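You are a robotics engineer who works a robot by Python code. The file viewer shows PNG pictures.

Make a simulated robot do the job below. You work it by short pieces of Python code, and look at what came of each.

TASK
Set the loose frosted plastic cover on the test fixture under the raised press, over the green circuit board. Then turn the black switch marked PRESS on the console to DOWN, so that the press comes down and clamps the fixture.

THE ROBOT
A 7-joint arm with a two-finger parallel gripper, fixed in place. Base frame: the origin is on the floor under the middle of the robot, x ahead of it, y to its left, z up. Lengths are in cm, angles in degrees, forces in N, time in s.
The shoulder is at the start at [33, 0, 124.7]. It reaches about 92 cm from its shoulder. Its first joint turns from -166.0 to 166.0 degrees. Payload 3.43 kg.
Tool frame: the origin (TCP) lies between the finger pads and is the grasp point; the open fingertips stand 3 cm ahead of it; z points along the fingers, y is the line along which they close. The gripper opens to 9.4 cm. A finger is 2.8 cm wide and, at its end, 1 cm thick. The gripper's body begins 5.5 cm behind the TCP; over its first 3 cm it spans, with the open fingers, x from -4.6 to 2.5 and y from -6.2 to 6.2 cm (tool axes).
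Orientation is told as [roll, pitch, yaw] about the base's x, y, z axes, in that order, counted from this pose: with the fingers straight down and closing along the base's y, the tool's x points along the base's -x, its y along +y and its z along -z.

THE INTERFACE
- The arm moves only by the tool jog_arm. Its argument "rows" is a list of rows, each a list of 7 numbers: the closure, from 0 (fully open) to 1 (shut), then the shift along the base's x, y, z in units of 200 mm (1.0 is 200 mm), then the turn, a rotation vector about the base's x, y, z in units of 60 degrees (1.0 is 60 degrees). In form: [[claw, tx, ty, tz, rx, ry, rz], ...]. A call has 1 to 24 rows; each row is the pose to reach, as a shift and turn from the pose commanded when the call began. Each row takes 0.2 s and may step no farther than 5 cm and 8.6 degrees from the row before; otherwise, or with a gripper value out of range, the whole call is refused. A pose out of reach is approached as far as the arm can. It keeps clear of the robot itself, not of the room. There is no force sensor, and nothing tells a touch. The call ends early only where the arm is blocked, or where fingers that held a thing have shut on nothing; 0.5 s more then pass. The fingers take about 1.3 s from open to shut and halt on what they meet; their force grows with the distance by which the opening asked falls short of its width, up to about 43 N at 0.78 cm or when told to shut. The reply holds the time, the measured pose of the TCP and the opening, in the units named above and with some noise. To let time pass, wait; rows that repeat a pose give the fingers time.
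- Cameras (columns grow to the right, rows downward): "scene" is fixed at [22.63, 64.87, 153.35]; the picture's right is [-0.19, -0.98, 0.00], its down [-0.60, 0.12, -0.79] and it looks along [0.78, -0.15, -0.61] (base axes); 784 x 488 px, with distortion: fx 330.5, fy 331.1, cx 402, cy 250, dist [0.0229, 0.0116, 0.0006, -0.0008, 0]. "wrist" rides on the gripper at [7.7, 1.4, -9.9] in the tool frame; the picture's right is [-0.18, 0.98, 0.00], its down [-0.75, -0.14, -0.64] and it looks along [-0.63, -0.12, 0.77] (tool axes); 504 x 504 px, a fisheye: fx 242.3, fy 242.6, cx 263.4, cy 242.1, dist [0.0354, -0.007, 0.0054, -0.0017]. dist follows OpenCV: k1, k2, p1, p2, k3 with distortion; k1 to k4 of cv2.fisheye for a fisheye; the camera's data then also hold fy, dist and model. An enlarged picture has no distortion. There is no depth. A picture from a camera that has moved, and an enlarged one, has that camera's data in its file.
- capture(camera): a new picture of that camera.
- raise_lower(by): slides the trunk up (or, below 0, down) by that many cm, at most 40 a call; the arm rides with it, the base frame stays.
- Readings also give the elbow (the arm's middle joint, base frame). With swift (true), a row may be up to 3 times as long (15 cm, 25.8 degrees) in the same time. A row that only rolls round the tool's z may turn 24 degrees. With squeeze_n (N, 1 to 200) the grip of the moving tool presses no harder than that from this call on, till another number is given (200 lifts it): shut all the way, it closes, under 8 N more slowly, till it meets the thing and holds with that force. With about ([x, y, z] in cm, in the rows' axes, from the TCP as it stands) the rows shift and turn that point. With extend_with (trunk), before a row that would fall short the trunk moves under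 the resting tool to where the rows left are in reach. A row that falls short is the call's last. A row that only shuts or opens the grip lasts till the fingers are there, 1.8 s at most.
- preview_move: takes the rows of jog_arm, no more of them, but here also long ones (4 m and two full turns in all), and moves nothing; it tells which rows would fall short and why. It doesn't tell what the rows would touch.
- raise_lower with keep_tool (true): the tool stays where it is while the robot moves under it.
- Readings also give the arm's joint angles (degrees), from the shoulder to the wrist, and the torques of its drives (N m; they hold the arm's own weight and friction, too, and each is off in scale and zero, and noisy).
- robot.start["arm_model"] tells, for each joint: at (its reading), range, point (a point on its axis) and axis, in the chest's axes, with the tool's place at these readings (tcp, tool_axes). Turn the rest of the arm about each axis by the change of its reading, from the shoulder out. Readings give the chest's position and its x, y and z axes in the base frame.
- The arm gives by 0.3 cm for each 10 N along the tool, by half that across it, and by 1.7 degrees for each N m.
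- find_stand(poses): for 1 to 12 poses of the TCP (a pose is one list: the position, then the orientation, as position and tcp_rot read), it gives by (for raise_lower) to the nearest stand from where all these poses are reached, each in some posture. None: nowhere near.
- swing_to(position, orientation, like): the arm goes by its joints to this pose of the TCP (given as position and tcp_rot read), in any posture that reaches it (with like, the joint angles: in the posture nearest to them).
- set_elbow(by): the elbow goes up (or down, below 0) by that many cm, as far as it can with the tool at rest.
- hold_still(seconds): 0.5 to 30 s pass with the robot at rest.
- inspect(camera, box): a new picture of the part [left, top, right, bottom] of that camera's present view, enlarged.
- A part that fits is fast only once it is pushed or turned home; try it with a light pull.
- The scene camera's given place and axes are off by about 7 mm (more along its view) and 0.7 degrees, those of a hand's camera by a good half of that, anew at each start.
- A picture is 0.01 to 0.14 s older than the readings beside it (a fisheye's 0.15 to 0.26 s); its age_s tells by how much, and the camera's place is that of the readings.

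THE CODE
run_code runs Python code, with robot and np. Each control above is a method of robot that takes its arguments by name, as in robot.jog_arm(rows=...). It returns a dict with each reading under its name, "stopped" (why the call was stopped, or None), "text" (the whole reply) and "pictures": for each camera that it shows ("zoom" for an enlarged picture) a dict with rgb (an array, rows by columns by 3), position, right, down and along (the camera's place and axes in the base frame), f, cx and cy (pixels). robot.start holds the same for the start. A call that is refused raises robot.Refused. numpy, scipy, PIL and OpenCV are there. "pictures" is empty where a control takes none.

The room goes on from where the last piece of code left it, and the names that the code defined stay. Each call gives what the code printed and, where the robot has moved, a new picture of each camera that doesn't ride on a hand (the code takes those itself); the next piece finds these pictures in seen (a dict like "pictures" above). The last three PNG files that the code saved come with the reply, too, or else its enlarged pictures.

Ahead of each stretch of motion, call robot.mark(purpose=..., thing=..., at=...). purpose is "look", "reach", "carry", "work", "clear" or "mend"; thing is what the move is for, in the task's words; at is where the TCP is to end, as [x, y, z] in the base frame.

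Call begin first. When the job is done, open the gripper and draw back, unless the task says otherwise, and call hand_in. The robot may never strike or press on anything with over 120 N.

Request:
begin()

```text
The code runs in /workdir/runs/start0.
time_s: 0.0
position: [56.89, 32.38, 139.31]
tcp_rot: [0.0, 0.0, 0.1]
width: 9.39
joint angles: [-105.5, 119.0, 64.5, 84.0, -119.3, -115.2, 8.1]
joint torques: [0.38, 16.38, -7.01, -5.44, -1.03, 0.07, 0.01]
elbow: [27.82, 31.28, 144.23]
trunk travel left (down, up): [-44.2, 16.8]
chest position: [33.0, 0.02, 124.84]
chest axes: [[1.0, 0.0, -0.0001], [0.0, 1.0, -0.0001], [0.0001, 0.0001, 1.0]]
at 0 s; pictures: scene
```

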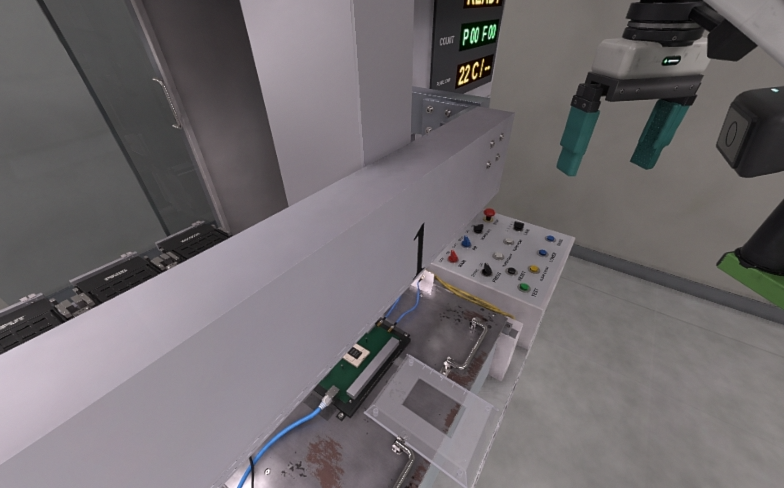

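```python
from PIL import Image
import cv2, json
print(robot.start.keys())
print(robot.start['arm_model'])
def save(p,name):
    Image.fromarray(np.asarray(p['rgb']).astype(np.uint8)).save(name)
r=robot.capture(camera='wrist'); w0=r['pictures']['wrist']; save(w0,'w0.png')
print({k:v for k,v in w0.items() if k!='rgb'})
r=robot.inspect(camera='scene',box=[300,290,540,488]); z0=r['pictures']['zoom']; save(z0,'z0.png')
print({k:v for k,v in z0.items() if k!='rgb'}, z0['rgb'].shape)
r=robot.inspect(camera='scene',box=[420,190,590,320]); z1=r['pictures']['zoom']; save(z1,'z1.png')
print({k:v for k,v in z1.items() if k!='rgb'}, z1['rgb'].shape)
s0=robot.capture(camera='scene')['pictures']['scene']
print({k:v for k,v in s0.items() if k!='rgb'})
```

```text
dict_keys(['stopped', 'text', 'time_s', 'position', 'tcp_rot', 'width', 'joint angles', 'joint torques', 'elbow', 'trunk travel left (down, up)', 'chest position', 'chest axes', 'pictures', 'arm_model'])
{'at': [-105.48, 119.04, 64.52, 83.96, -119.31, -115.17, 8.14], 'range': [[-164.0, 164.0], [-66.0, 124.0], [-147.0, 147.0], [2.0, 147.0], [-164.0, 164.0], [-115.0, 115.0], [-172.0, 172.0]], 'point': [[-0.02, -0.02, 10.03], [-0.01, -0.02, 0.03], [-2.61, 9.36, 5.43], [-5.2, 31.39, 19.45], [3.0, 35.86, 25.59], [23.96, 32.33, 35.11], [23.96, 32.33, 28.11]], 'axis': [[0.0001, 0.0001, -1.0], [0.9637, 0.2669, 0.0001], [-0.2334, 0.8425, 0.4856], [0.2978, 0.5373, -0.7891], [0.896, 0.1281, 0.4253], [0.1416, -0.9899, -0.0002], [0.0, 0.0002, -1.0]], 'slides': [False, False, False, False, False, False, False], 'tcp': [23.96, 32.33, 14.61], 'tool_axes': [[-1.0, 0.0, 0.0], [0.0, 1.0, 0.0002], [0.0, 0.0002, -1.0]]}
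{'position': array([ 49.27,  33.92, 149.26]), 'right': array([1.833e-01, 9.830e-01, 3.000e-04]), 'down': array([ 0.7538, -0.1408,  0.6419]), 'along': array([ 0.6312, -0.1174, -0.7667]), 'f': 242.3, 'cx': 263.4, 'cy': 242.1, 'fy': 242.6, 'dist': array([ 0.0354, -0.007 ,  0.0054, -0.0017]), 'model': 'fisheye', 'age_s': 0.184}
{'position': array([ 22.63,  64.87, 153.35]), 'right': array([-0.1924, -0.9813,  0.    ]), 'down': array([-0.5955,  0.1168, -0.7949]), 'along': array([ 0.78  , -0.1529, -0.6068]), 'f': 831.5, 'cx': 346.8, 'cy': -100.1, 'age_s': 0.02} (488, 784, 3)
{'position': array([ 22.63,  64.87, 153.35]), 'right': array([-0.1924, -0.9813,  0.    ]), 'down': array([-0.5955,  0.1168, -0.7949]), 'along': array([ 0.78  , -0.1529, -0.6068]), 'f': 1244.6, 'cx': 6.6, 'cy': 225.5, 'age_s': 0.02} (488, 784, 3)
{'position': array([ 22.63,  64.87, 153.35]), 'right': array([-0.1924, -0.9813,  0.    ]), 'down': array([-0.5955,  0.1168, -0.7949]), 'along': array([ 0.78  , -0.1529, -0.6068]), 'f': 330.5, 'cx': 402.0, 'cy': 250.0, 'fy': 331.1, 'dist': array([ 0.0229,  0.0116,  0.0006, -0.0008,  0.    ]), 'model': 'radial', 'age_s': 0.02}
at 0 s; pictures: w0.png, z0.png, z1.png
```

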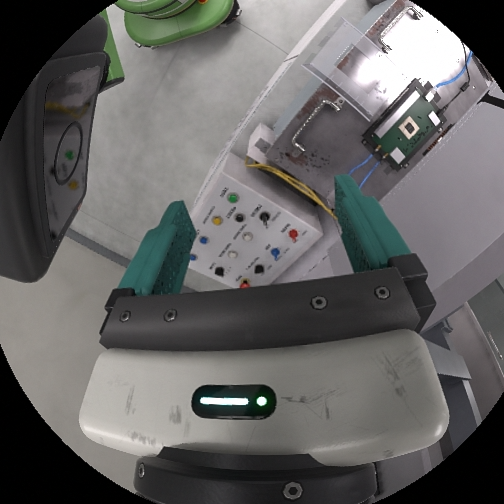

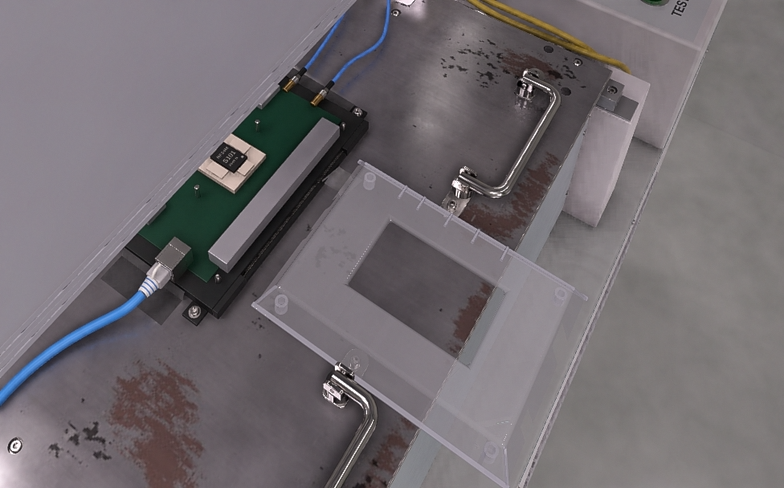

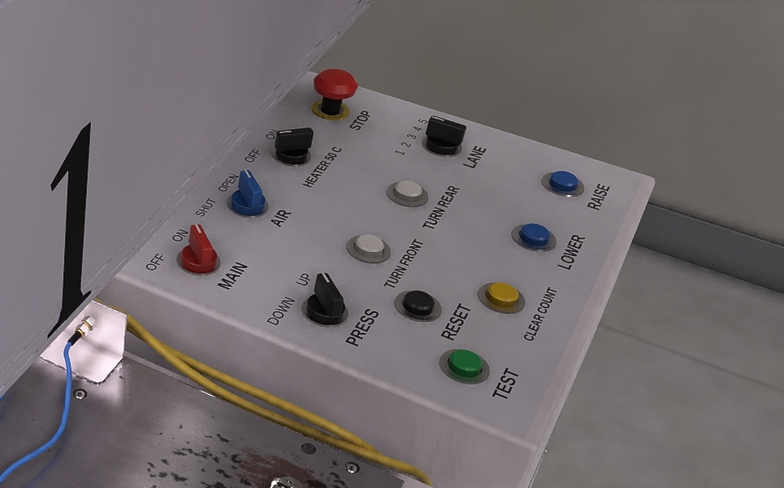

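```python
r=robot.inspect(camera='wrist',box=[290,0,470,180]); zw0=r['pictures']['zoom']; save(zw0,'zw0.png')
print({k:v for k,v in zw0.items() if k!='rgb'}, zw0['rgb'].shape)
r=robot.inspect(camera='wrist',box=[350,70,460,180]); zw1=r['pictures']['zoom']; save(zw1,'zw1.png')
print({k:v for k,v in zw1.items() if k!='rgb'}, zw1['rgb'].shape)
r=robot.inspect(camera='wrist',box=[180,150,330,300]); zw2=r['pictures']['zoom']; save(zw2,'zw2.png')
print({k:v for k,v in zw2.items() if k!='rgb'}, zw2['rgb'].shape)
def up(p,name,box=None,s=2):
    im=Image.fromarray(np.asarray(p['rgb']).astype(np.uint8))
    if box: im=im.crop(box)
    im.resize((int(im.width*s),int(im.height*s)),Image.BICUBIC).save(name)
up(zw0,'zw0.png');up(zw1,'zw1.png');up(zw2,'zw2.png')
```

```text
{'position': array([ 49.27,  33.92, 149.26]), 'right': array([1.833e-01, 9.830e-01, 3.000e-04]), 'down': array([ 0.7538, -0.1408,  0.6419]), 'along': array([ 0.6312, -0.1174, -0.7667]), 'f': 248.0, 'cx': -28.1, 'cy': 531.7, 'age_s': 0.184} (504, 504, 3)
{'position': array([ 49.27,  33.92, 149.26]), 'right': array([1.833e-01, 9.830e-01, 3.000e-04]), 'down': array([ 0.7538, -0.1408,  0.6419]), 'along': array([ 0.6312, -0.1174, -0.7667]), 'f': 555.2, 'cx': -210.8, 'cy': 639.7, 'age_s': 0.184} (504, 504, 3)
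{'position': array([ 49.27,  33.92, 149.26]), 'right': array([1.833e-01, 9.830e-01, 3.000e-04]), 'down': array([ 0.7538, -0.1408,  0.6419]), 'along': array([ 0.6312, -0.1174, -0.7667]), 'f': 754.1, 'cx': 281.7, 'cy': 312.2, 'age_s': 0.184} (504, 504, 3)
at 0 s; pictures: zw0.png, zw1.png, zw2.png
```

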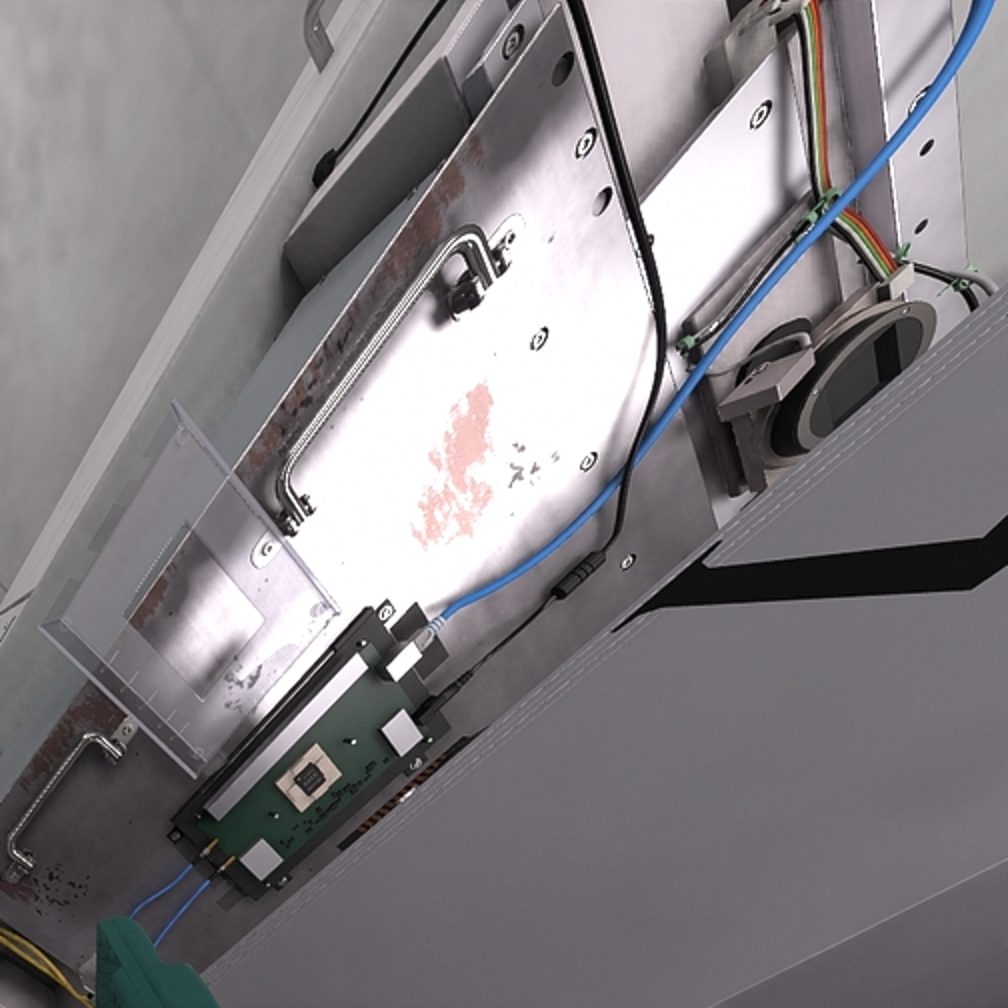

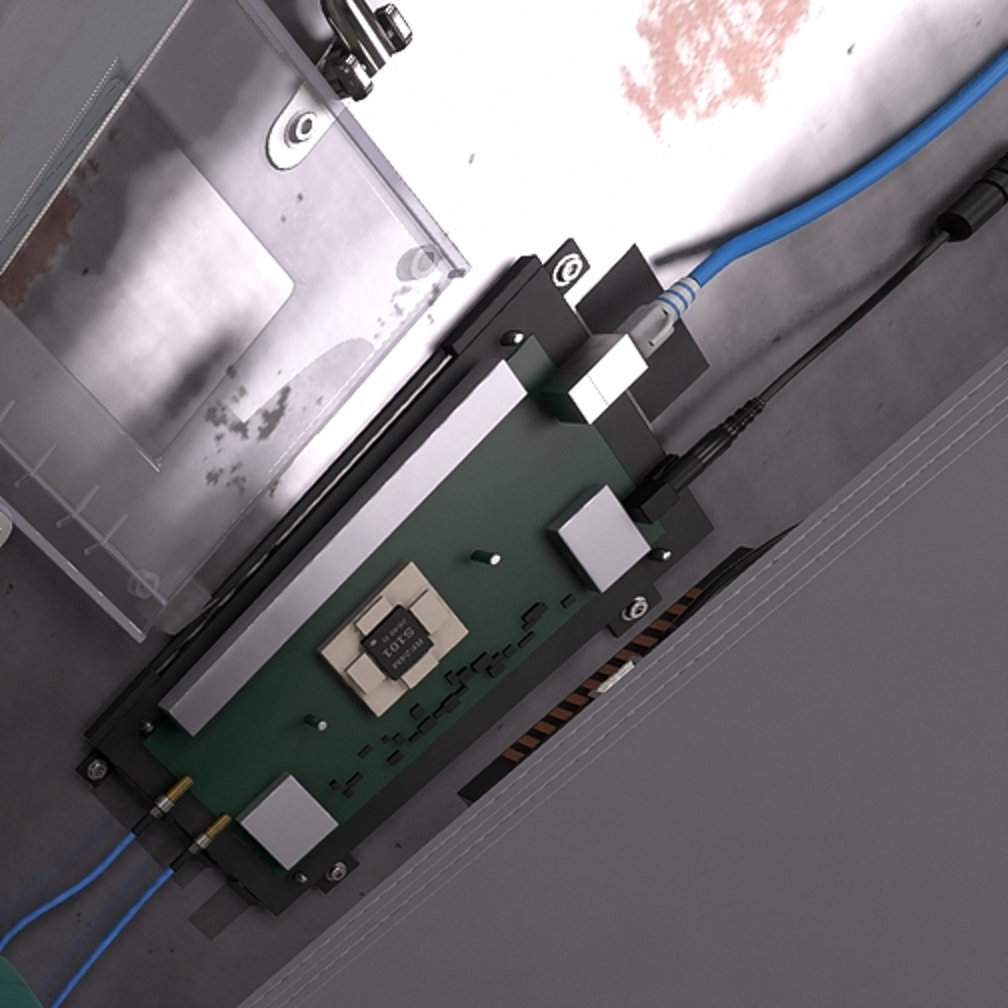

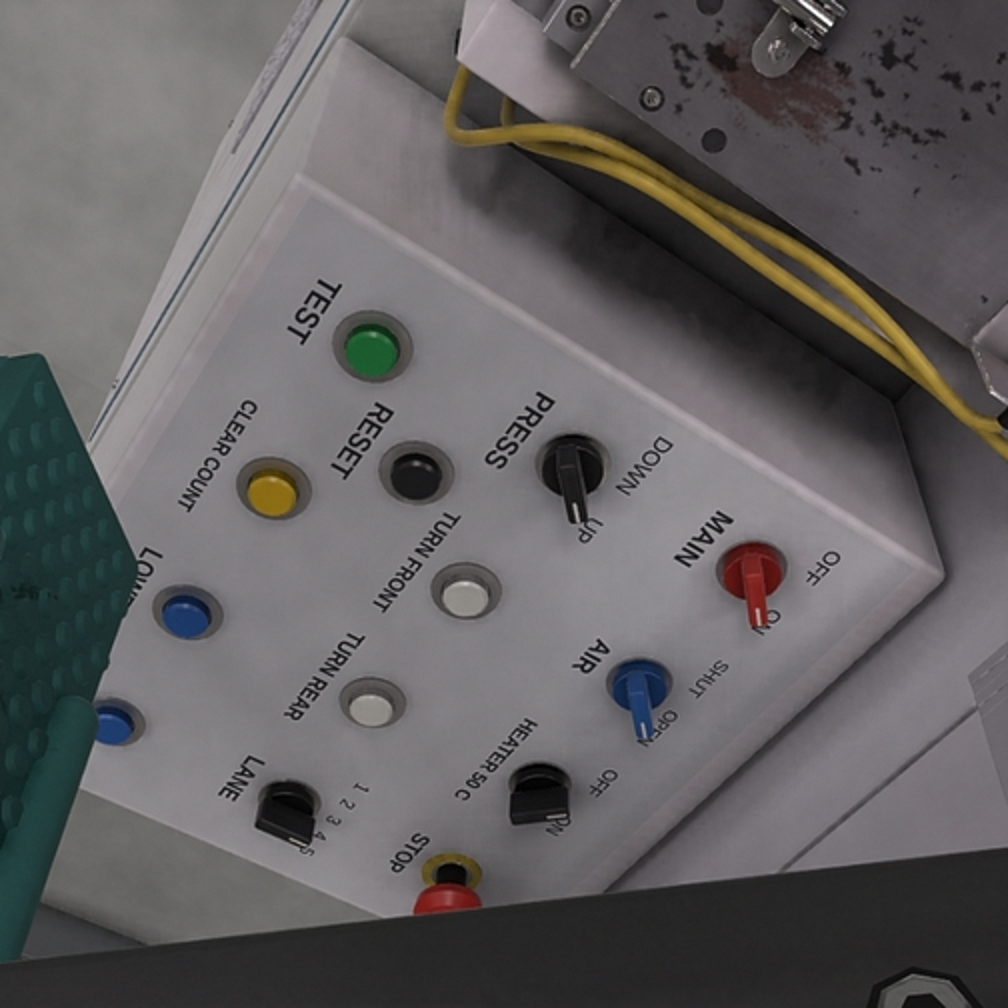

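```python
def insp(cam,box,name,s=2):
    p=robot.inspect(camera=cam,box=box)['pictures']['zoom']; up(p,name,s=s); return p
z2=insp('scene',[355,345,515,488],'z2.png')
z3=insp('scene',[305,305,425,430],'z3.png')
zw3=insp('wrist',[298,12,408,122],'zw3.png')
```

```text
at 0 s; pictures: z2.png, z3.png, zw3.png
```

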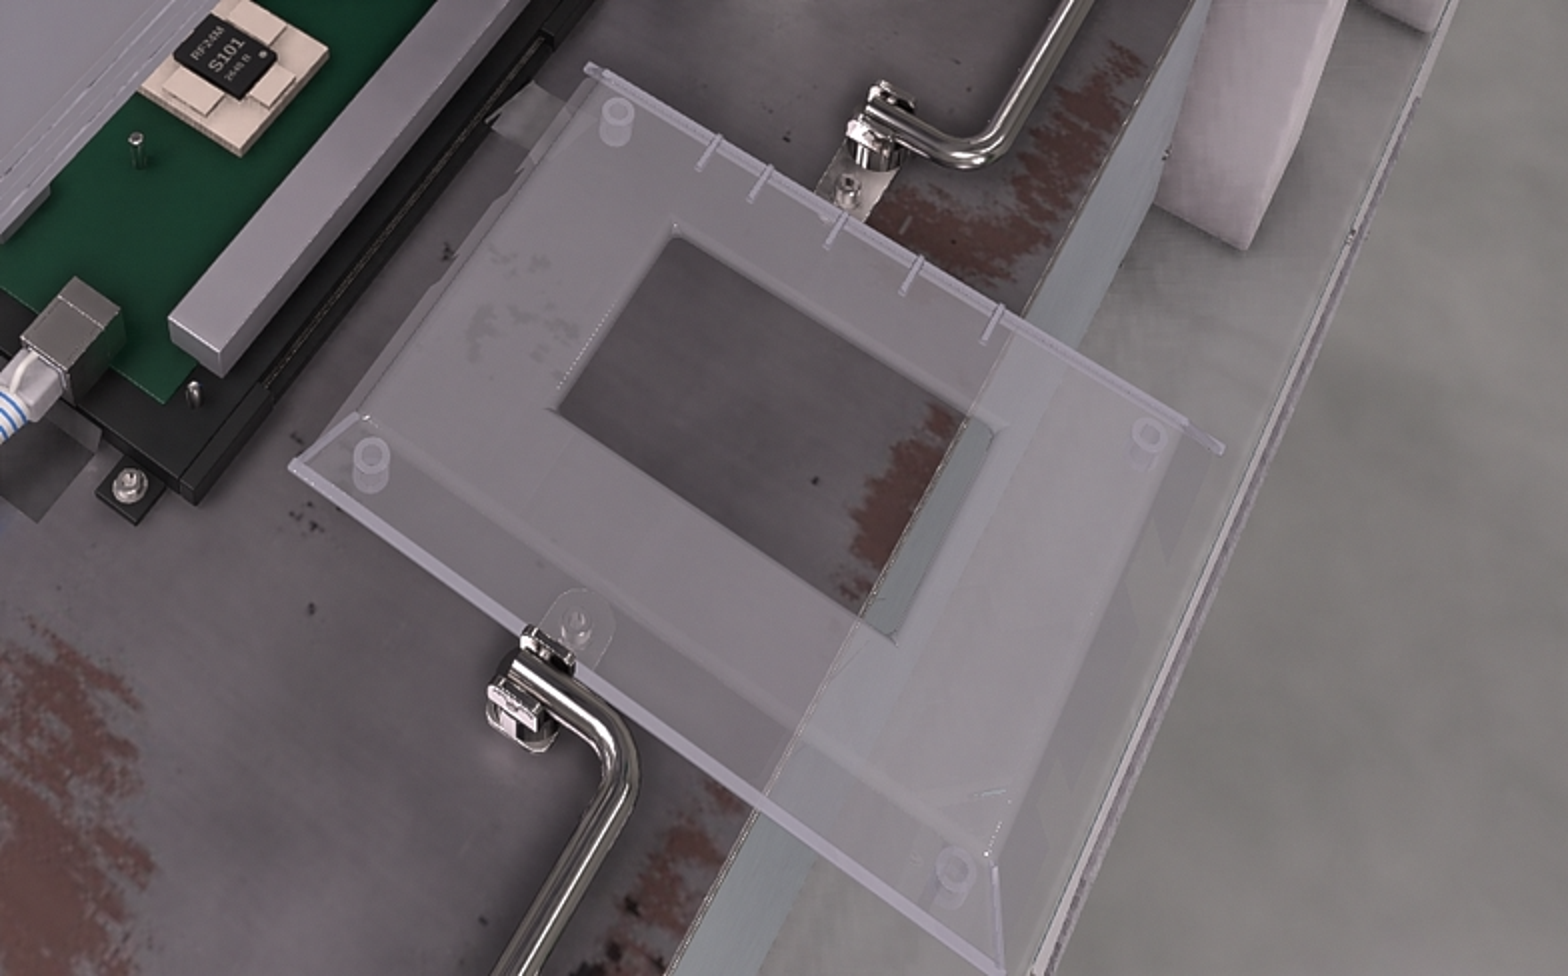

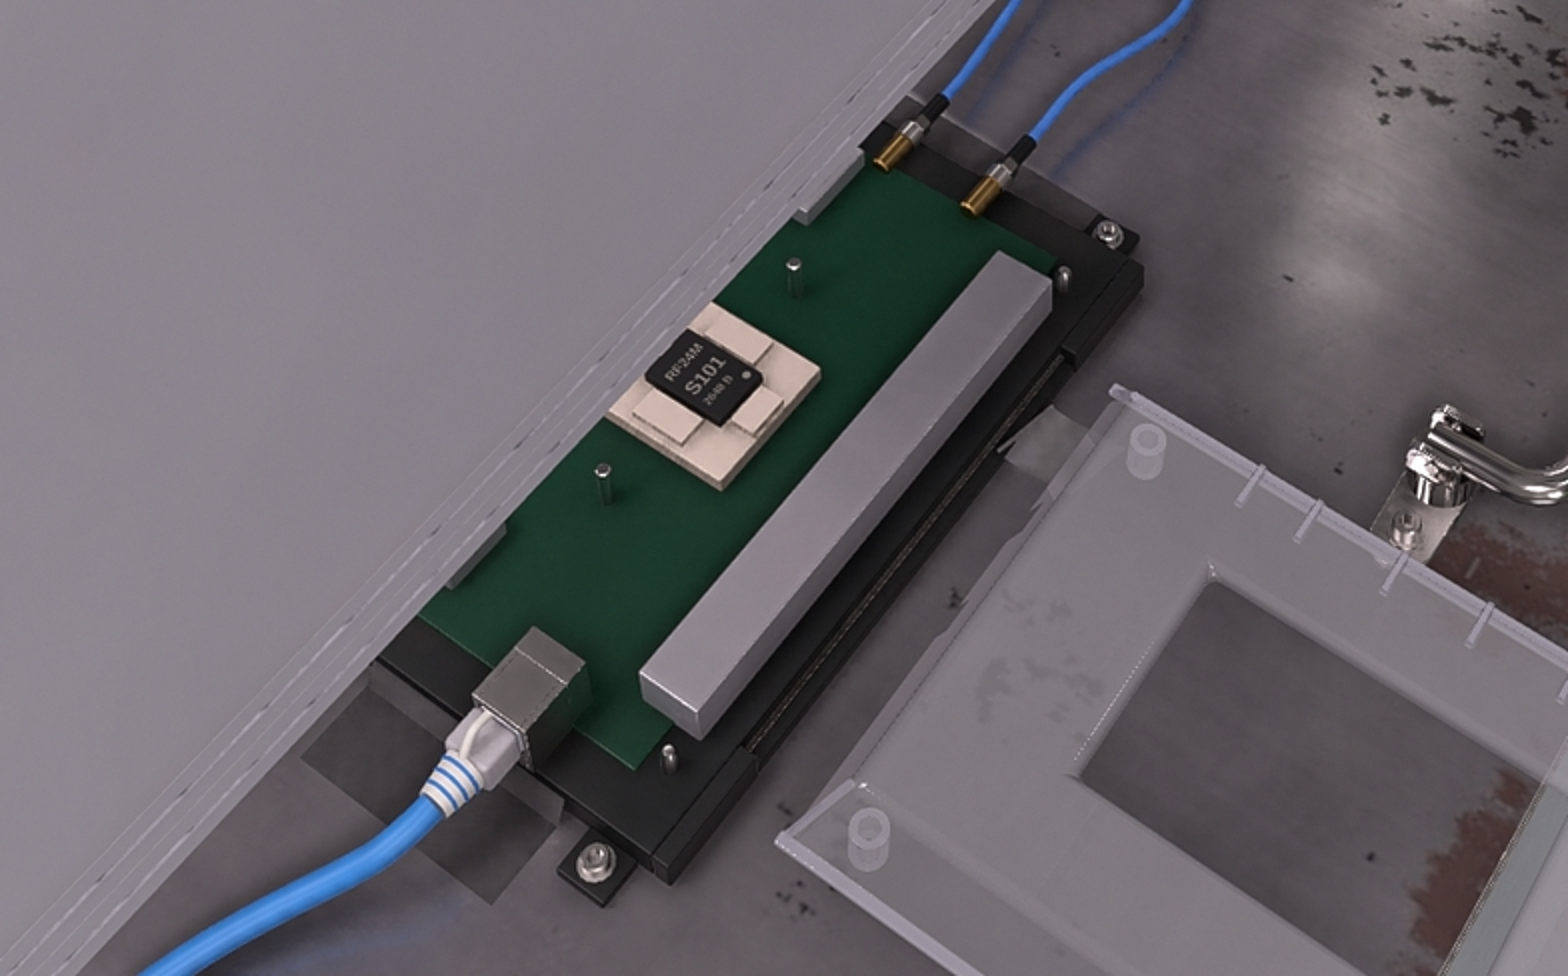

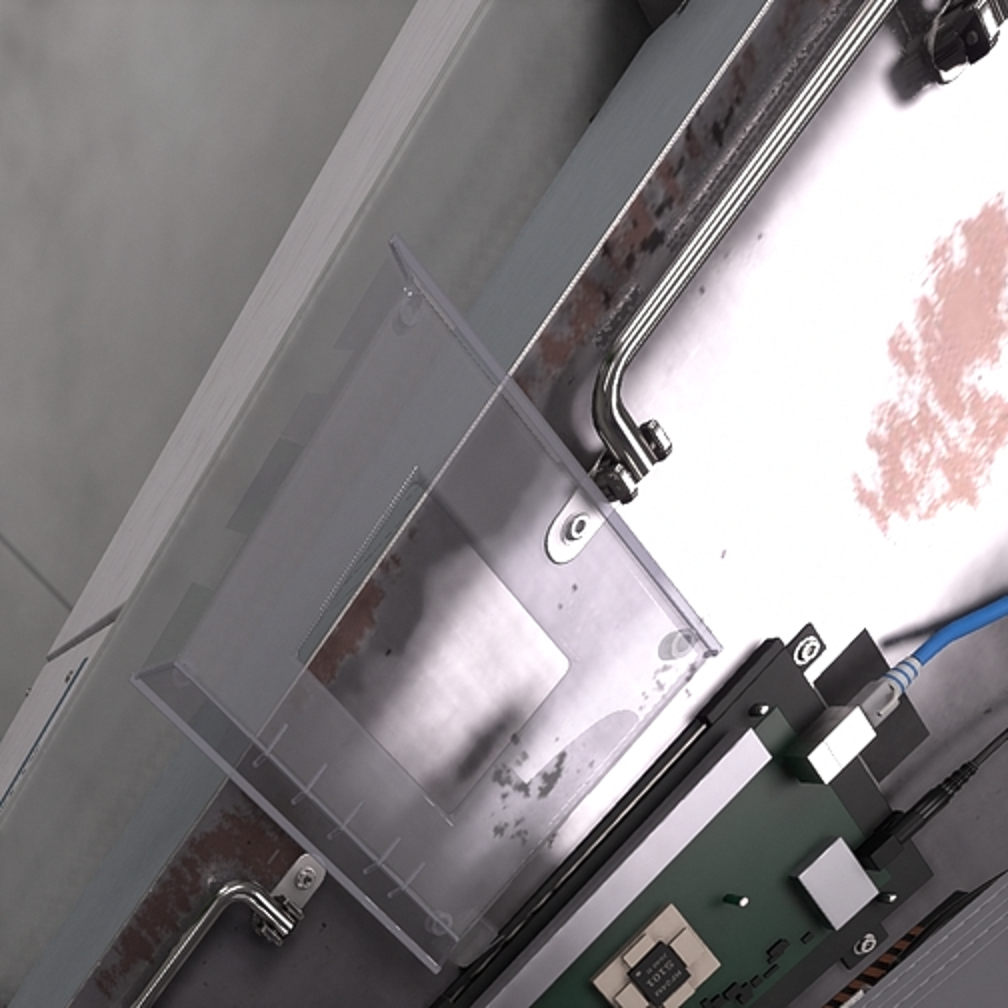

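```python
def ray(p,u,v,s=2):
    u=(u+0.5)/s-0.5; v=(v+0.5)/s-0.5
    if p.get('model')=='fisheye':
        K=np.array([[p['f'],0,p['cx']],[0,p['fy'],p['cy']],[0,0,1]])
        x,y=cv2.fisheye.undistortPoints(np.array([[[u,v]]],float),K,np.array(p['dist']))[0,0]
    elif p.get('model')=='radial':
        K=np.array([[p['f'],0,p['cx']],[0,p['fy'],p['cy']],[0,0,1]])
        x,y=cv2.undistortPoints(np.array([[[u,v]]],float),K,np.array(p['dist']))[0,0]
    else:
        x=(u-p['cx'])/p['f']; y=(v-p['cy'])/p['f']
    d=x*np.array(p['right'])+y*np.array(p['down'])+np.array(p['along'])
    return np.array(p['position'],float), d/np.linalg.norm(d)
def tri(*rs):
    A=np.zeros((3,3));b=np.zeros(3)
    for o,d in rs:
        M=np.eye(3)-np.outer(d,d);A+=M;b+=M@o
    x=np.linalg.solve(A,b)
    e=[np.linalg.norm(np.cross(x-o,d)) for o,d in rs]
    return x,max(e)*2
def onz(r,z):
    o,d=r; return o+d*(z-o[2])/d[2]
np.set_printoptions(precision=2,suppress=True)
pairs={
'pinFL':((z3,668,752),(zw1,515,339)),
'pinFR':((z3,1063,272),(zw1,147,727)),
'postL':((z3,603,470),(zw1,494,559)),
'postR':((z3,794,263),(zw1,321,725)),
'boltFL':((z3,595,858),(zw1,568,269)),
'boltFR':((z3,1108,232),(zw1,96,769)),
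'barFL':((z3,697,711),(zw1,503,360)),
'barBL':((z3,640,673),(zw1,527,394)),
'barFR':((z3,1051,280),(zw1,166,709)),
'barBR':((z3,1000,251),(zw1,192,735)),
'chipdot':((z3,748,375),(zw1,374,644)),
'sockFL':((z3,722,483),(zw1,412,562)),
'sockFR':((z3,820,369),(zw1,320,650)),
'cv_BL':((z2,291,466),(zw3,720,652)),
'cv_BR':((z2,588,66),(zw3,437,972)),
'cv_FR':((z2,1223,449),(zw3,133,679)),
'cv_FL':((z2,1003,975),(zw3,394,236)),
'cv_FLin':((z2,988,855),(zw3,409,291)),
'cv_FRin':((z2,1183,424),(zw3,178,662)),
'winBR':((z2,677,232),(zw3,452,818)),
'winBL':((z2,553,410),(zw3,571,664)),
'winFR':((z2,998,428),(zw3,299,658)),
'winFL':((z2,895,640),(zw3,417,470)),
'bossBL':((z2,371,455),(zw3,680,644)),
'bossBR':((z2,617,110),(zw3,439,923)),
'bossFL':((z2,956,863),(zw3,409,305)),
'hboltL':((z2,574,624),(zw3,577,527)),
'hboltR':((z2,848,186),(zw3,306,877)),
'TEST':((z1,465*2,361*2),(zw2,371,351)),
'RESET':((z1,418*2,301*2),(zw2,415,477)),
'CLEAR':((z1,502*2,293*2),(zw2,272,493)),
'LOWER':((z1,535*2,233*2),(zw2,185,617)),
'TF':((z1,369*2,243*2),(zw2,465,597)),
'TR':((z1,408*2,188*2),(zw2,371,708)),
'PRESSmark':((z1,323*2,278*2),(zw2,577,512)),
'MAINmark':((z1,198*2,229*2),(zw2,759,617)),
}
P={}
for k,(a,b) in pairs.items():
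    x,e=tri(ray(*a),ray(*b));P[k]=x;print(k,x,round(e,2))
```

```text
pinFL [55.25 68.12 95.16] 0.22
pinFR [66.67 56.6  95.13] 0.06
postL [62.38 69.13 96.01] 0.18
postR [67.7  63.76 96.01] 0.09
boltFL [53.6  69.96 94.2 ] 0.21
boltFR [68.47 54.95 94.15] 0.02
barFL [55.7  67.37 95.94] 0.29
barBL [56.93 68.61 95.9 ] 0.31
barFR [65.87 57.05 95.87] 0.04
barBR [67.1  58.26 95.92] 0.11
chipdot [64.79 65.35 95.62] 0.29
sockFL [62.01 66.3  95.25] 0.3
sockFR [64.81 63.44 95.22] 0.1
cv_BL [52.9  65.89 94.92] 0.34
cv_BR [63.1  55.99 94.78] 0.18
cv_FR [49.28 41.94 93.61] 0.27
cv_FL [39.13 51.7  93.87] 0.31
cv_FLin [40.81 51.69 95.87] 0.32
cv_FRin [49.1  43.5  95.79] 0.24
winBR [56.44 55.03 96.52] 0.42
winBL [52.14 59.17 96.49] 0.14
winFR [49.83 48.27 96.1 ] 0.39
winFL [45.33 52.38 96.26] 0.24
bossBL [52.34 63.82 95.65] 0.19
bossBR [60.85 55.54 95.58] 0.01
bossFL [41.05 52.15 94.82] 0.12
hboltL [47.96 59.51 94.31] 0.24
hboltR [57.95 49.49 94.48] 0.08
TEST [80.51 19.64 90.93] 0.32
RESET [87.48 19.87 90.74] 0.38
CLEAR [87.16 13.01 90.7 ] 0.4
LOWER [93.9   6.26 90.42] 0.48
TF [94.98 20.53 90.7 ] 0.38
TR [101.63  13.89  90.57] 0.48
PRESSmark [89.46 27.15 92.62] 0.25
MAINmark [97.03 34.71 92.82] 0.08
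at 0 s; pictures: none, as the robot has not moved
```

```python
zw4=insp('wrist',[340,40,504,300],'zw4.png')
z4=insp('scene',[330,80,560,310],'z4.png')
up(w0,'w0.png')
```

```text
at 0 s; pictures: zw4.png, z4.png, w0.png
```

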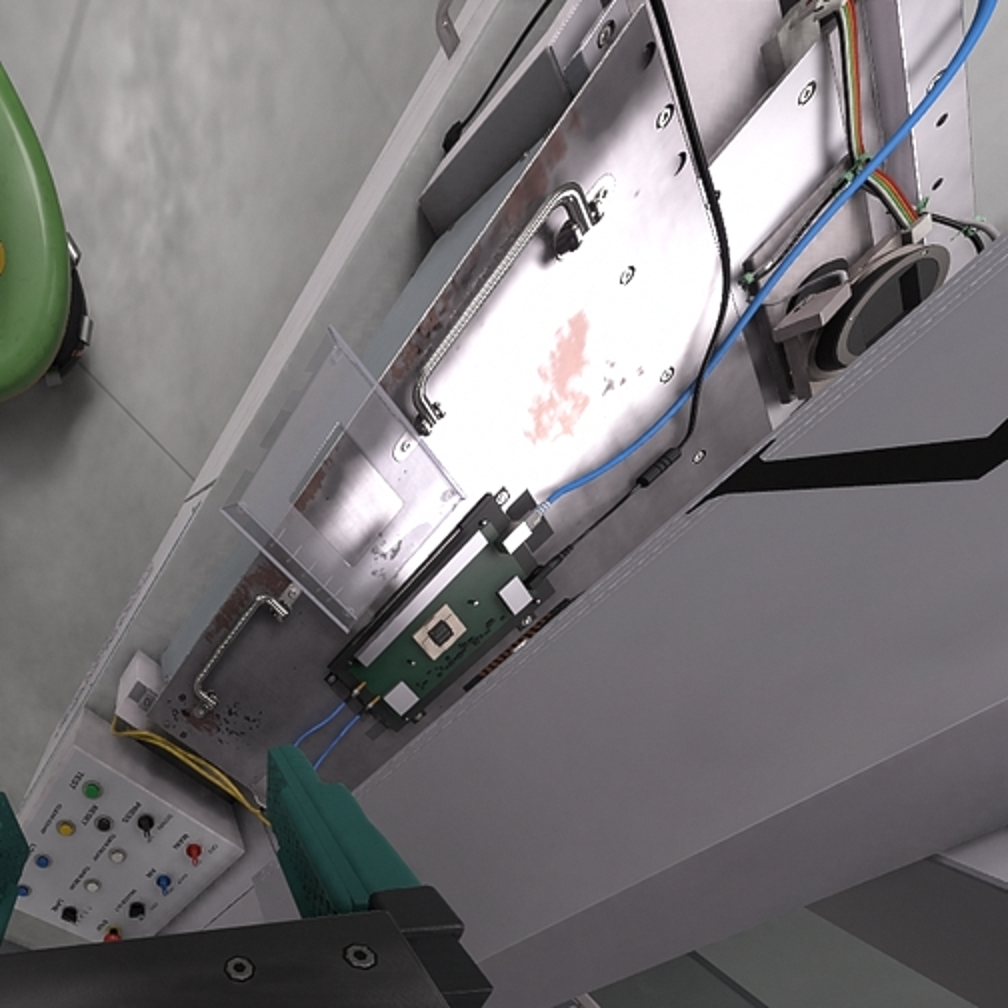

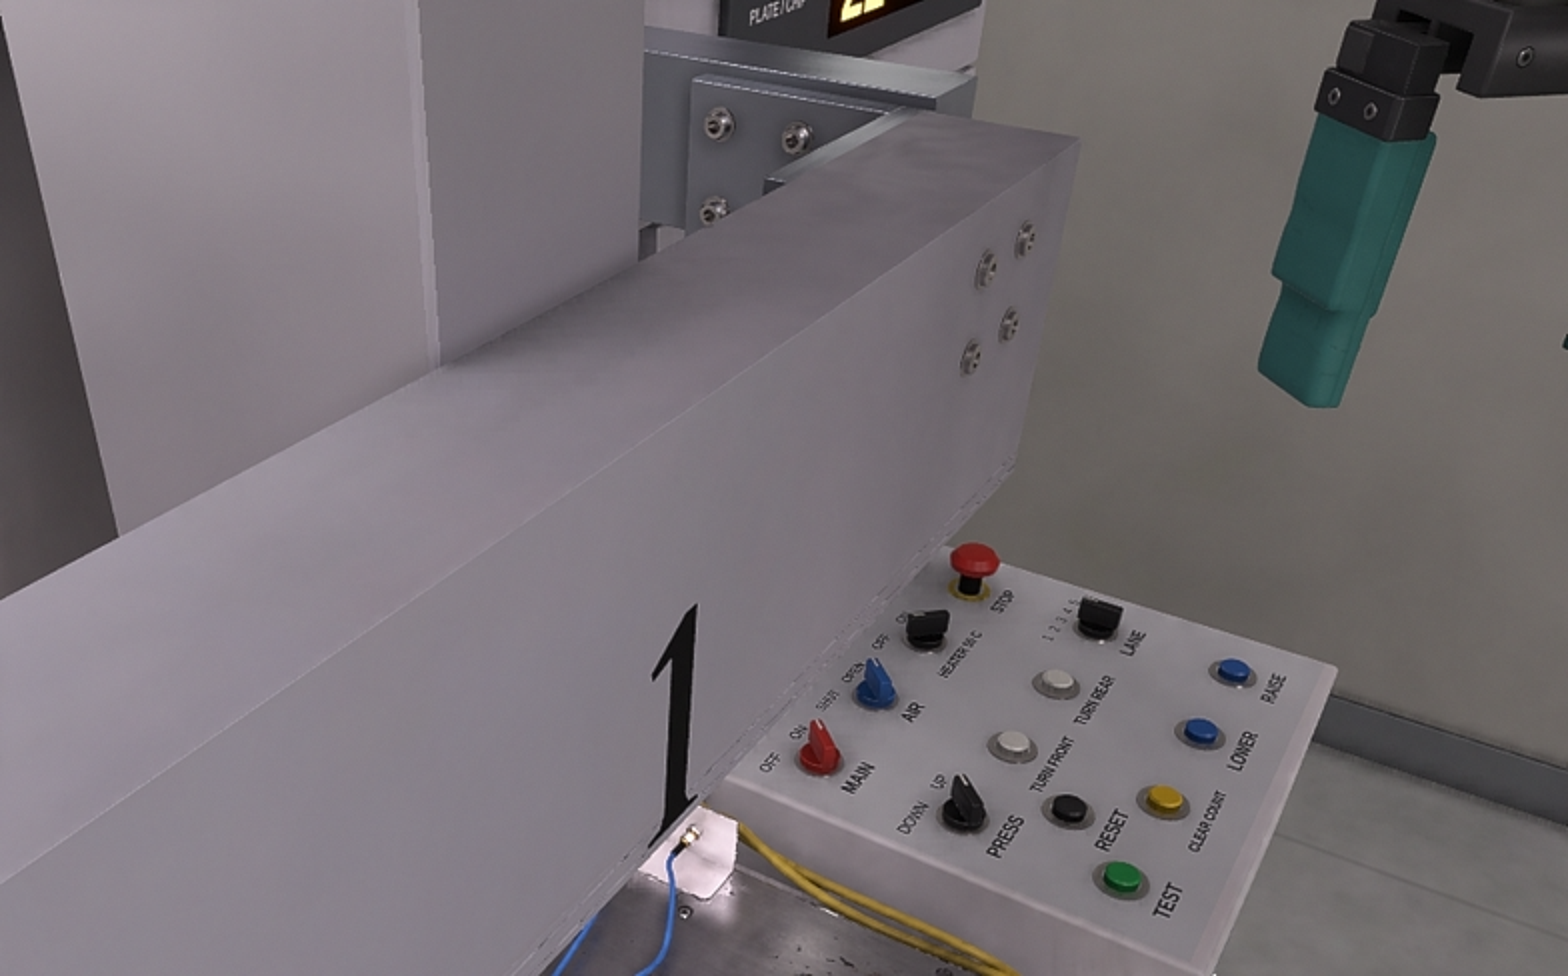

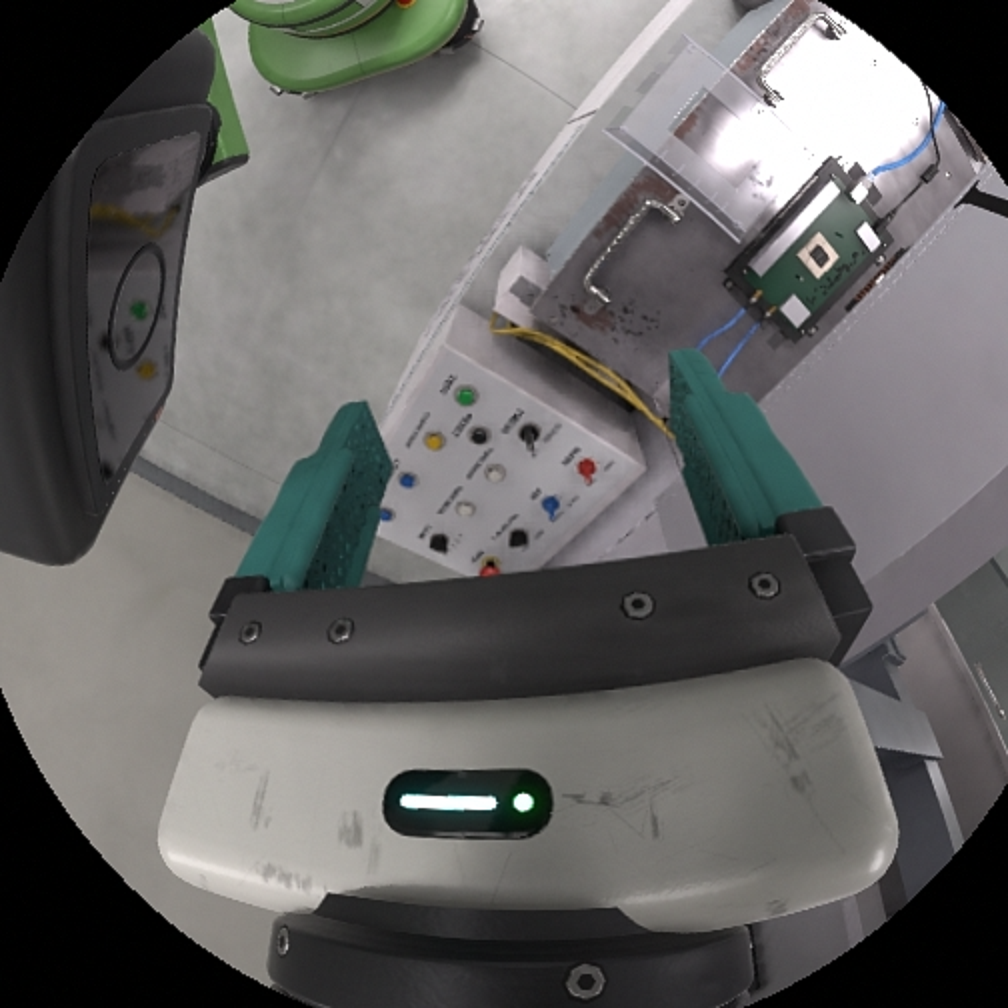

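```python
ang=np.radians(44.7)
U=np.array([np.cos(ang),np.sin(ang),0]);V=np.array([-np.sin(ang),np.cos(ang),0]);Z=np.array([0,0,1.])
Rm=np.stack([U,V,Z],1)
m=lambda x: np.asarray(x)@Rm
b=lambda x: np.asarray(x)@Rm.T
for k,(a,c) in {'1BL':((z4,650,846),(zw4,775,440)),'1BR':((z4,695,800),(zw4,687,513)),'1T':((z4,697,604),(zw4,980,477))}.items():
    x,e=tri(ray(*a),ray(*c));print(k,m(x),e)
for k in P: print(k,m(P[k]))
print('shoulder',m([33,0,124.7]),'tcp',m(robot.start['position']))
def proj(p,X):
    X=np.asarray(X,float); sh=X.shape[:-1]; d=X.reshape(-1,3)-np.array(p['position'])
    x=d@np.array(p['right']);y=d@np.array(p['down']);z=d@np.array(p['along'])
    if p.get('model')=='fisheye':
        r=np.hypot(x,y);th=np.arctan2(r,z);k=p['dist'];td=th*(1+k[0]*th**2+k[1]*th**4+k[2]*th**6+k[3]*th**8)
        u=p['cx']+p['f']*td*x/r;v=p['cy']+p['fy']*td*y/r
    elif p.get('model')=='radial':
        x=x/z;y=y/z;k=p['dist'];r2=x*x+y*y;f=1+k[0]*r2+k[1]*r2**2
        u=p['cx']+p['f']*(x*f+2*k[2]*x*y+k[3]*(r2+2*x*x));v=p['cy']+p['fy']*(y*f+k[2]*(r2+2*y*y)+2*k[3]*x*y)
    else:
        u=p['cx']+p['f']*x/z;v=p['cy']+p['f']*y/z
    return np.stack([u,v],-1).reshape(*sh,2)
def ortho(p,z,ur,vr,name,ppc=40,gain=None):
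    us=np.arange(ur[1],ur[0],-1/ppc);vs=np.arange(vr[1],vr[0],-1/ppc)
    G=np.stack(list(np.meshgrid(us,vs,indexing='ij'))+[np.full((len(us),len(vs)),z)],-1)
    uv=proj(p,b(G)).astype(np.float32)
    im=cv2.remap(np.asarray(p['rgb']).astype(np.uint8),uv[...,0],uv[...,1],cv2.INTER_CUBIC)
    if gain: im=np.clip((im.astype(float)-gain[0])*255/(gain[1]-gain[0]),0,255).astype(np.uint8)
    for u in range(int(np.ceil(ur[0])),int(ur[1])+1):
        y=int(round((ur[1]-u)*ppc));cv2.line(im,(0,y),(10,y),(255,255,0),1);cv2.putText(im,str(u),(12,y+4),0,0.4,(255,255,0),1)
    for v in range(int(np.ceil(vr[0])),int(vr[1])+1):
        x=int(round((vr[1]-v)*ppc));cv2.line(im,(x,0),(x,10),(255,255,0),1);cv2.putText(im,str(v),(x-8,22),0,0.4,(255,255,0),1)
    Image.fromarray(im).save(name);return im
ortho(z2,96.2,(61,88),(-12,15),'o1.png',gain=(70,170))
ortho(zw3,96.2,(61,88),(-12,15),'o2.png',gain=(50,220))
_=ortho(zw1,95.1,(82,102),(-13,14),'o3.png',gain=(0,160))
```

```text
1BL [ 77.12   5.35 126.9 ] 0.3869661632093772
1BR [ 77.18   2.83 126.75] 0.3705500978995644
1T [ 77.05   3.43 133.84] 0.3072295075451215
pinFL [87.19  9.55 95.16]
pinFR [87.2  -6.66 95.13]
postL [92.96  5.26 96.01]
postR [92.96 -2.3  96.01]
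boltFL [87.31 12.03 94.2 ]
boltFR [87.32 -9.1  94.15]
barFL [86.98  8.71 95.94]
barBL [88.72  8.72 95.9 ]
barFR [86.95 -5.78 95.87]
barBR [88.68 -5.78 95.92]
chipdot [92.02  0.88 95.62]
sockFL [90.71  3.51 95.25]
sockFR [90.69 -0.49 95.22]
cv_BL [83.95  9.62 94.92]
cv_BR [84.23 -4.59 94.78]
cv_FR [64.53 -4.85 93.61]
cv_FL [64.18  9.22 93.87]
cv_FLin [65.37  8.04 95.87]
cv_FRin [65.5  -3.62 95.79]
winBR [78.82 -0.59 96.52]
winBL [78.68  5.38 96.49]
winFR [69.37 -0.74 96.1 ]
winFL [69.07  5.34 96.26]
bossBL [82.1   8.55 95.65]
bossBR [82.32 -3.32 95.58]
bossFL [65.86  8.19 94.82]
hboltL [75.95  8.56 94.31]
hboltR [76.   -5.58 94.48]
TEST [ 71.04 -42.66  90.93]
RESET [ 76.15 -47.41  90.74]
CLEAR [ 71.1  -52.06  90.7 ]
LOWER [ 71.14 -61.6   90.42]
TF [ 81.95 -52.22  90.7 ]
TR [ 82.01 -61.62  90.57]
PRESSmark [ 82.69 -43.63  92.62]
MAINmark [ 93.38 -43.58  92.82]
shoulder [ 23.46 -23.21 124.7 ] tcp [ 63.21 -17.   139.31]
at 0 s; pictures: o1.png, o2.png, o3.png
```

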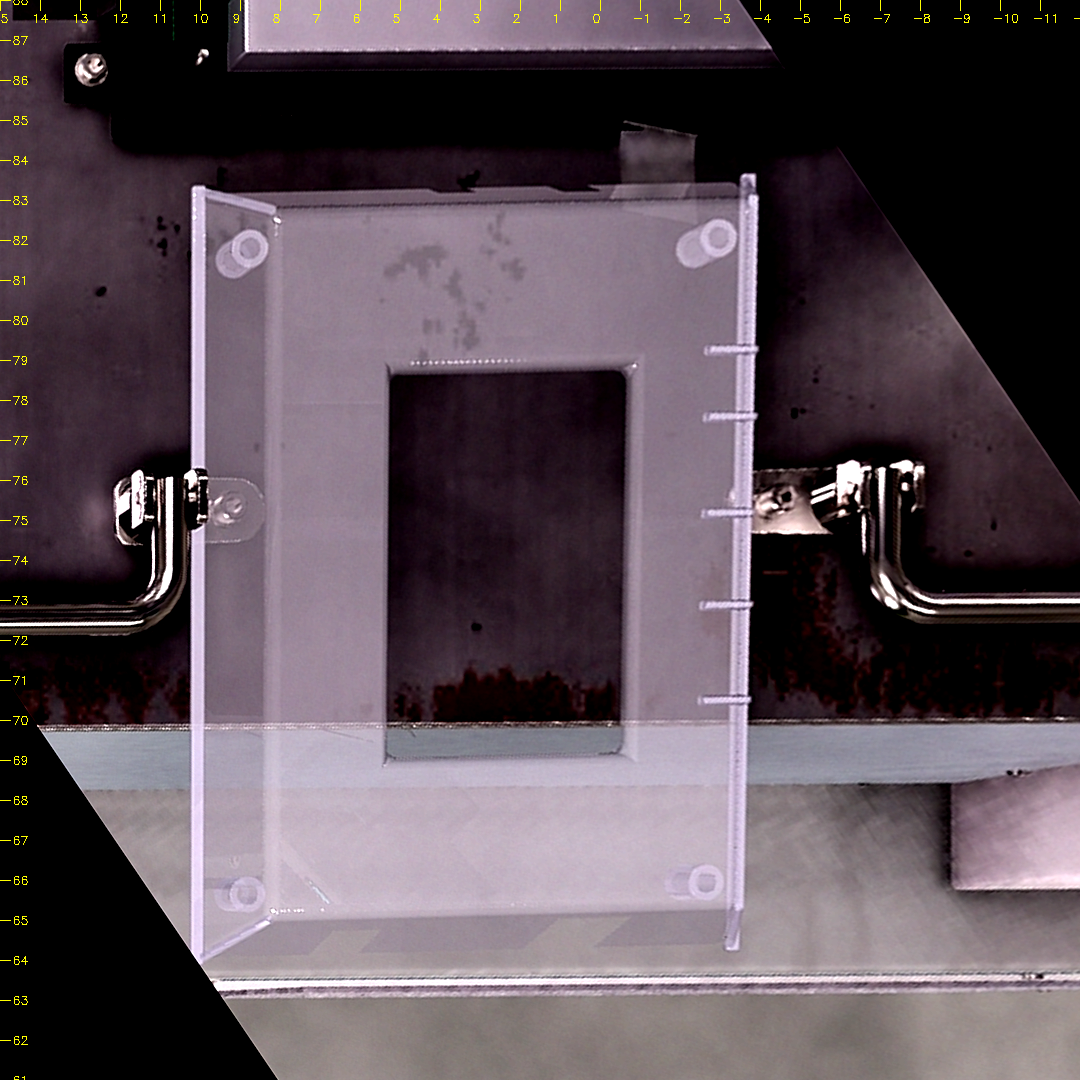

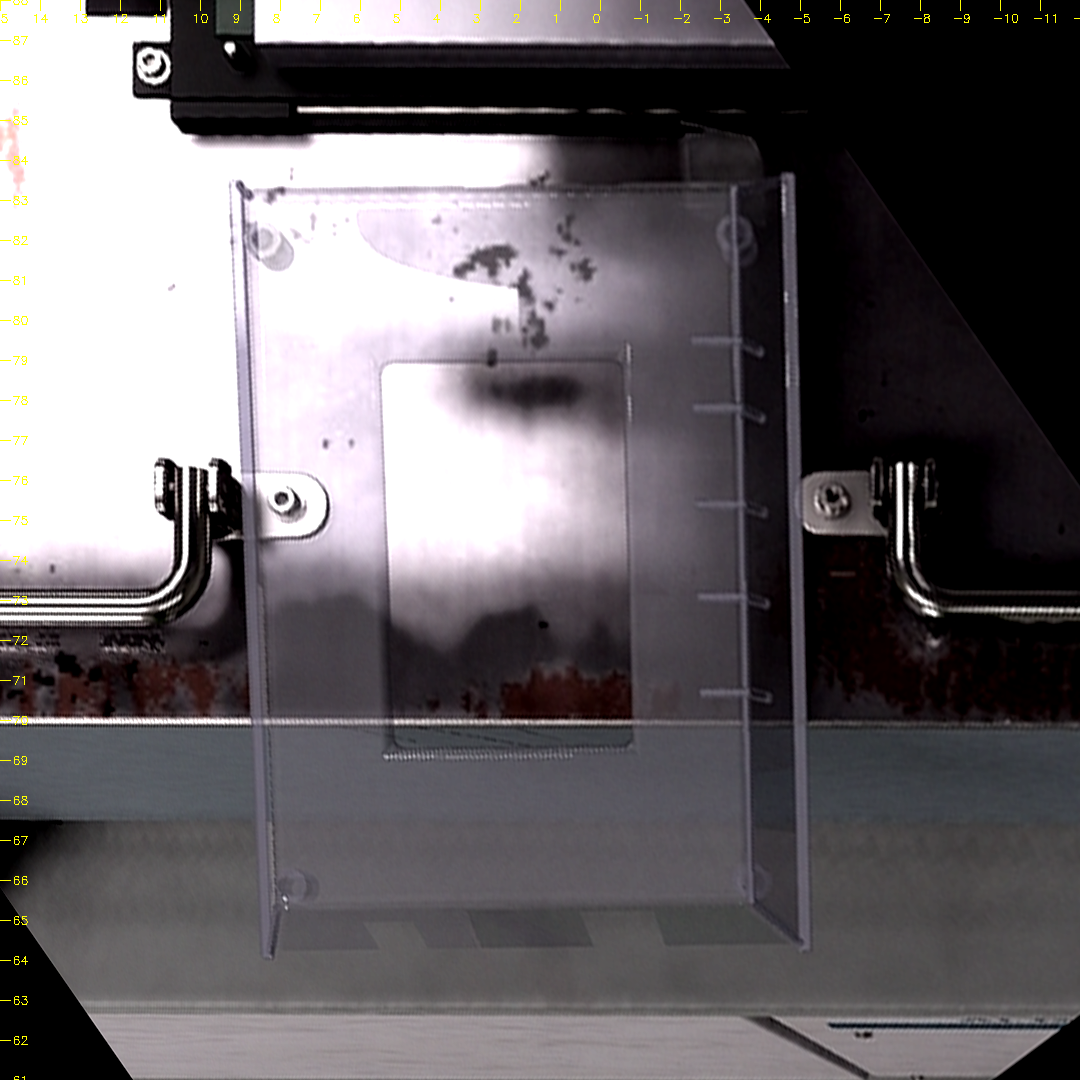

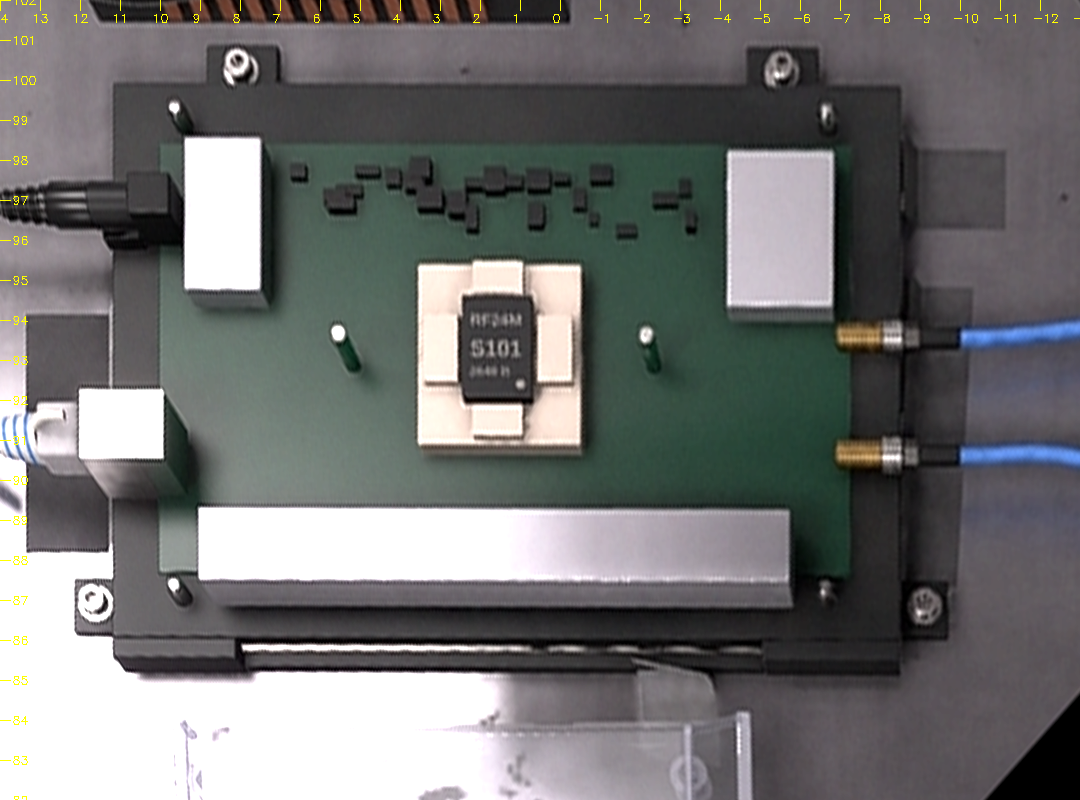

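```python
z5=insp('scene',[550,75,700,185],'z5.png')
z6=insp('scene',[420,370,510,440],'z6.png')
zw5=insp('wrist',[298,40,380,122],'zw5.png')
```

```text
at 0 s; pictures: z5.png, z6.png, zw5.png
```

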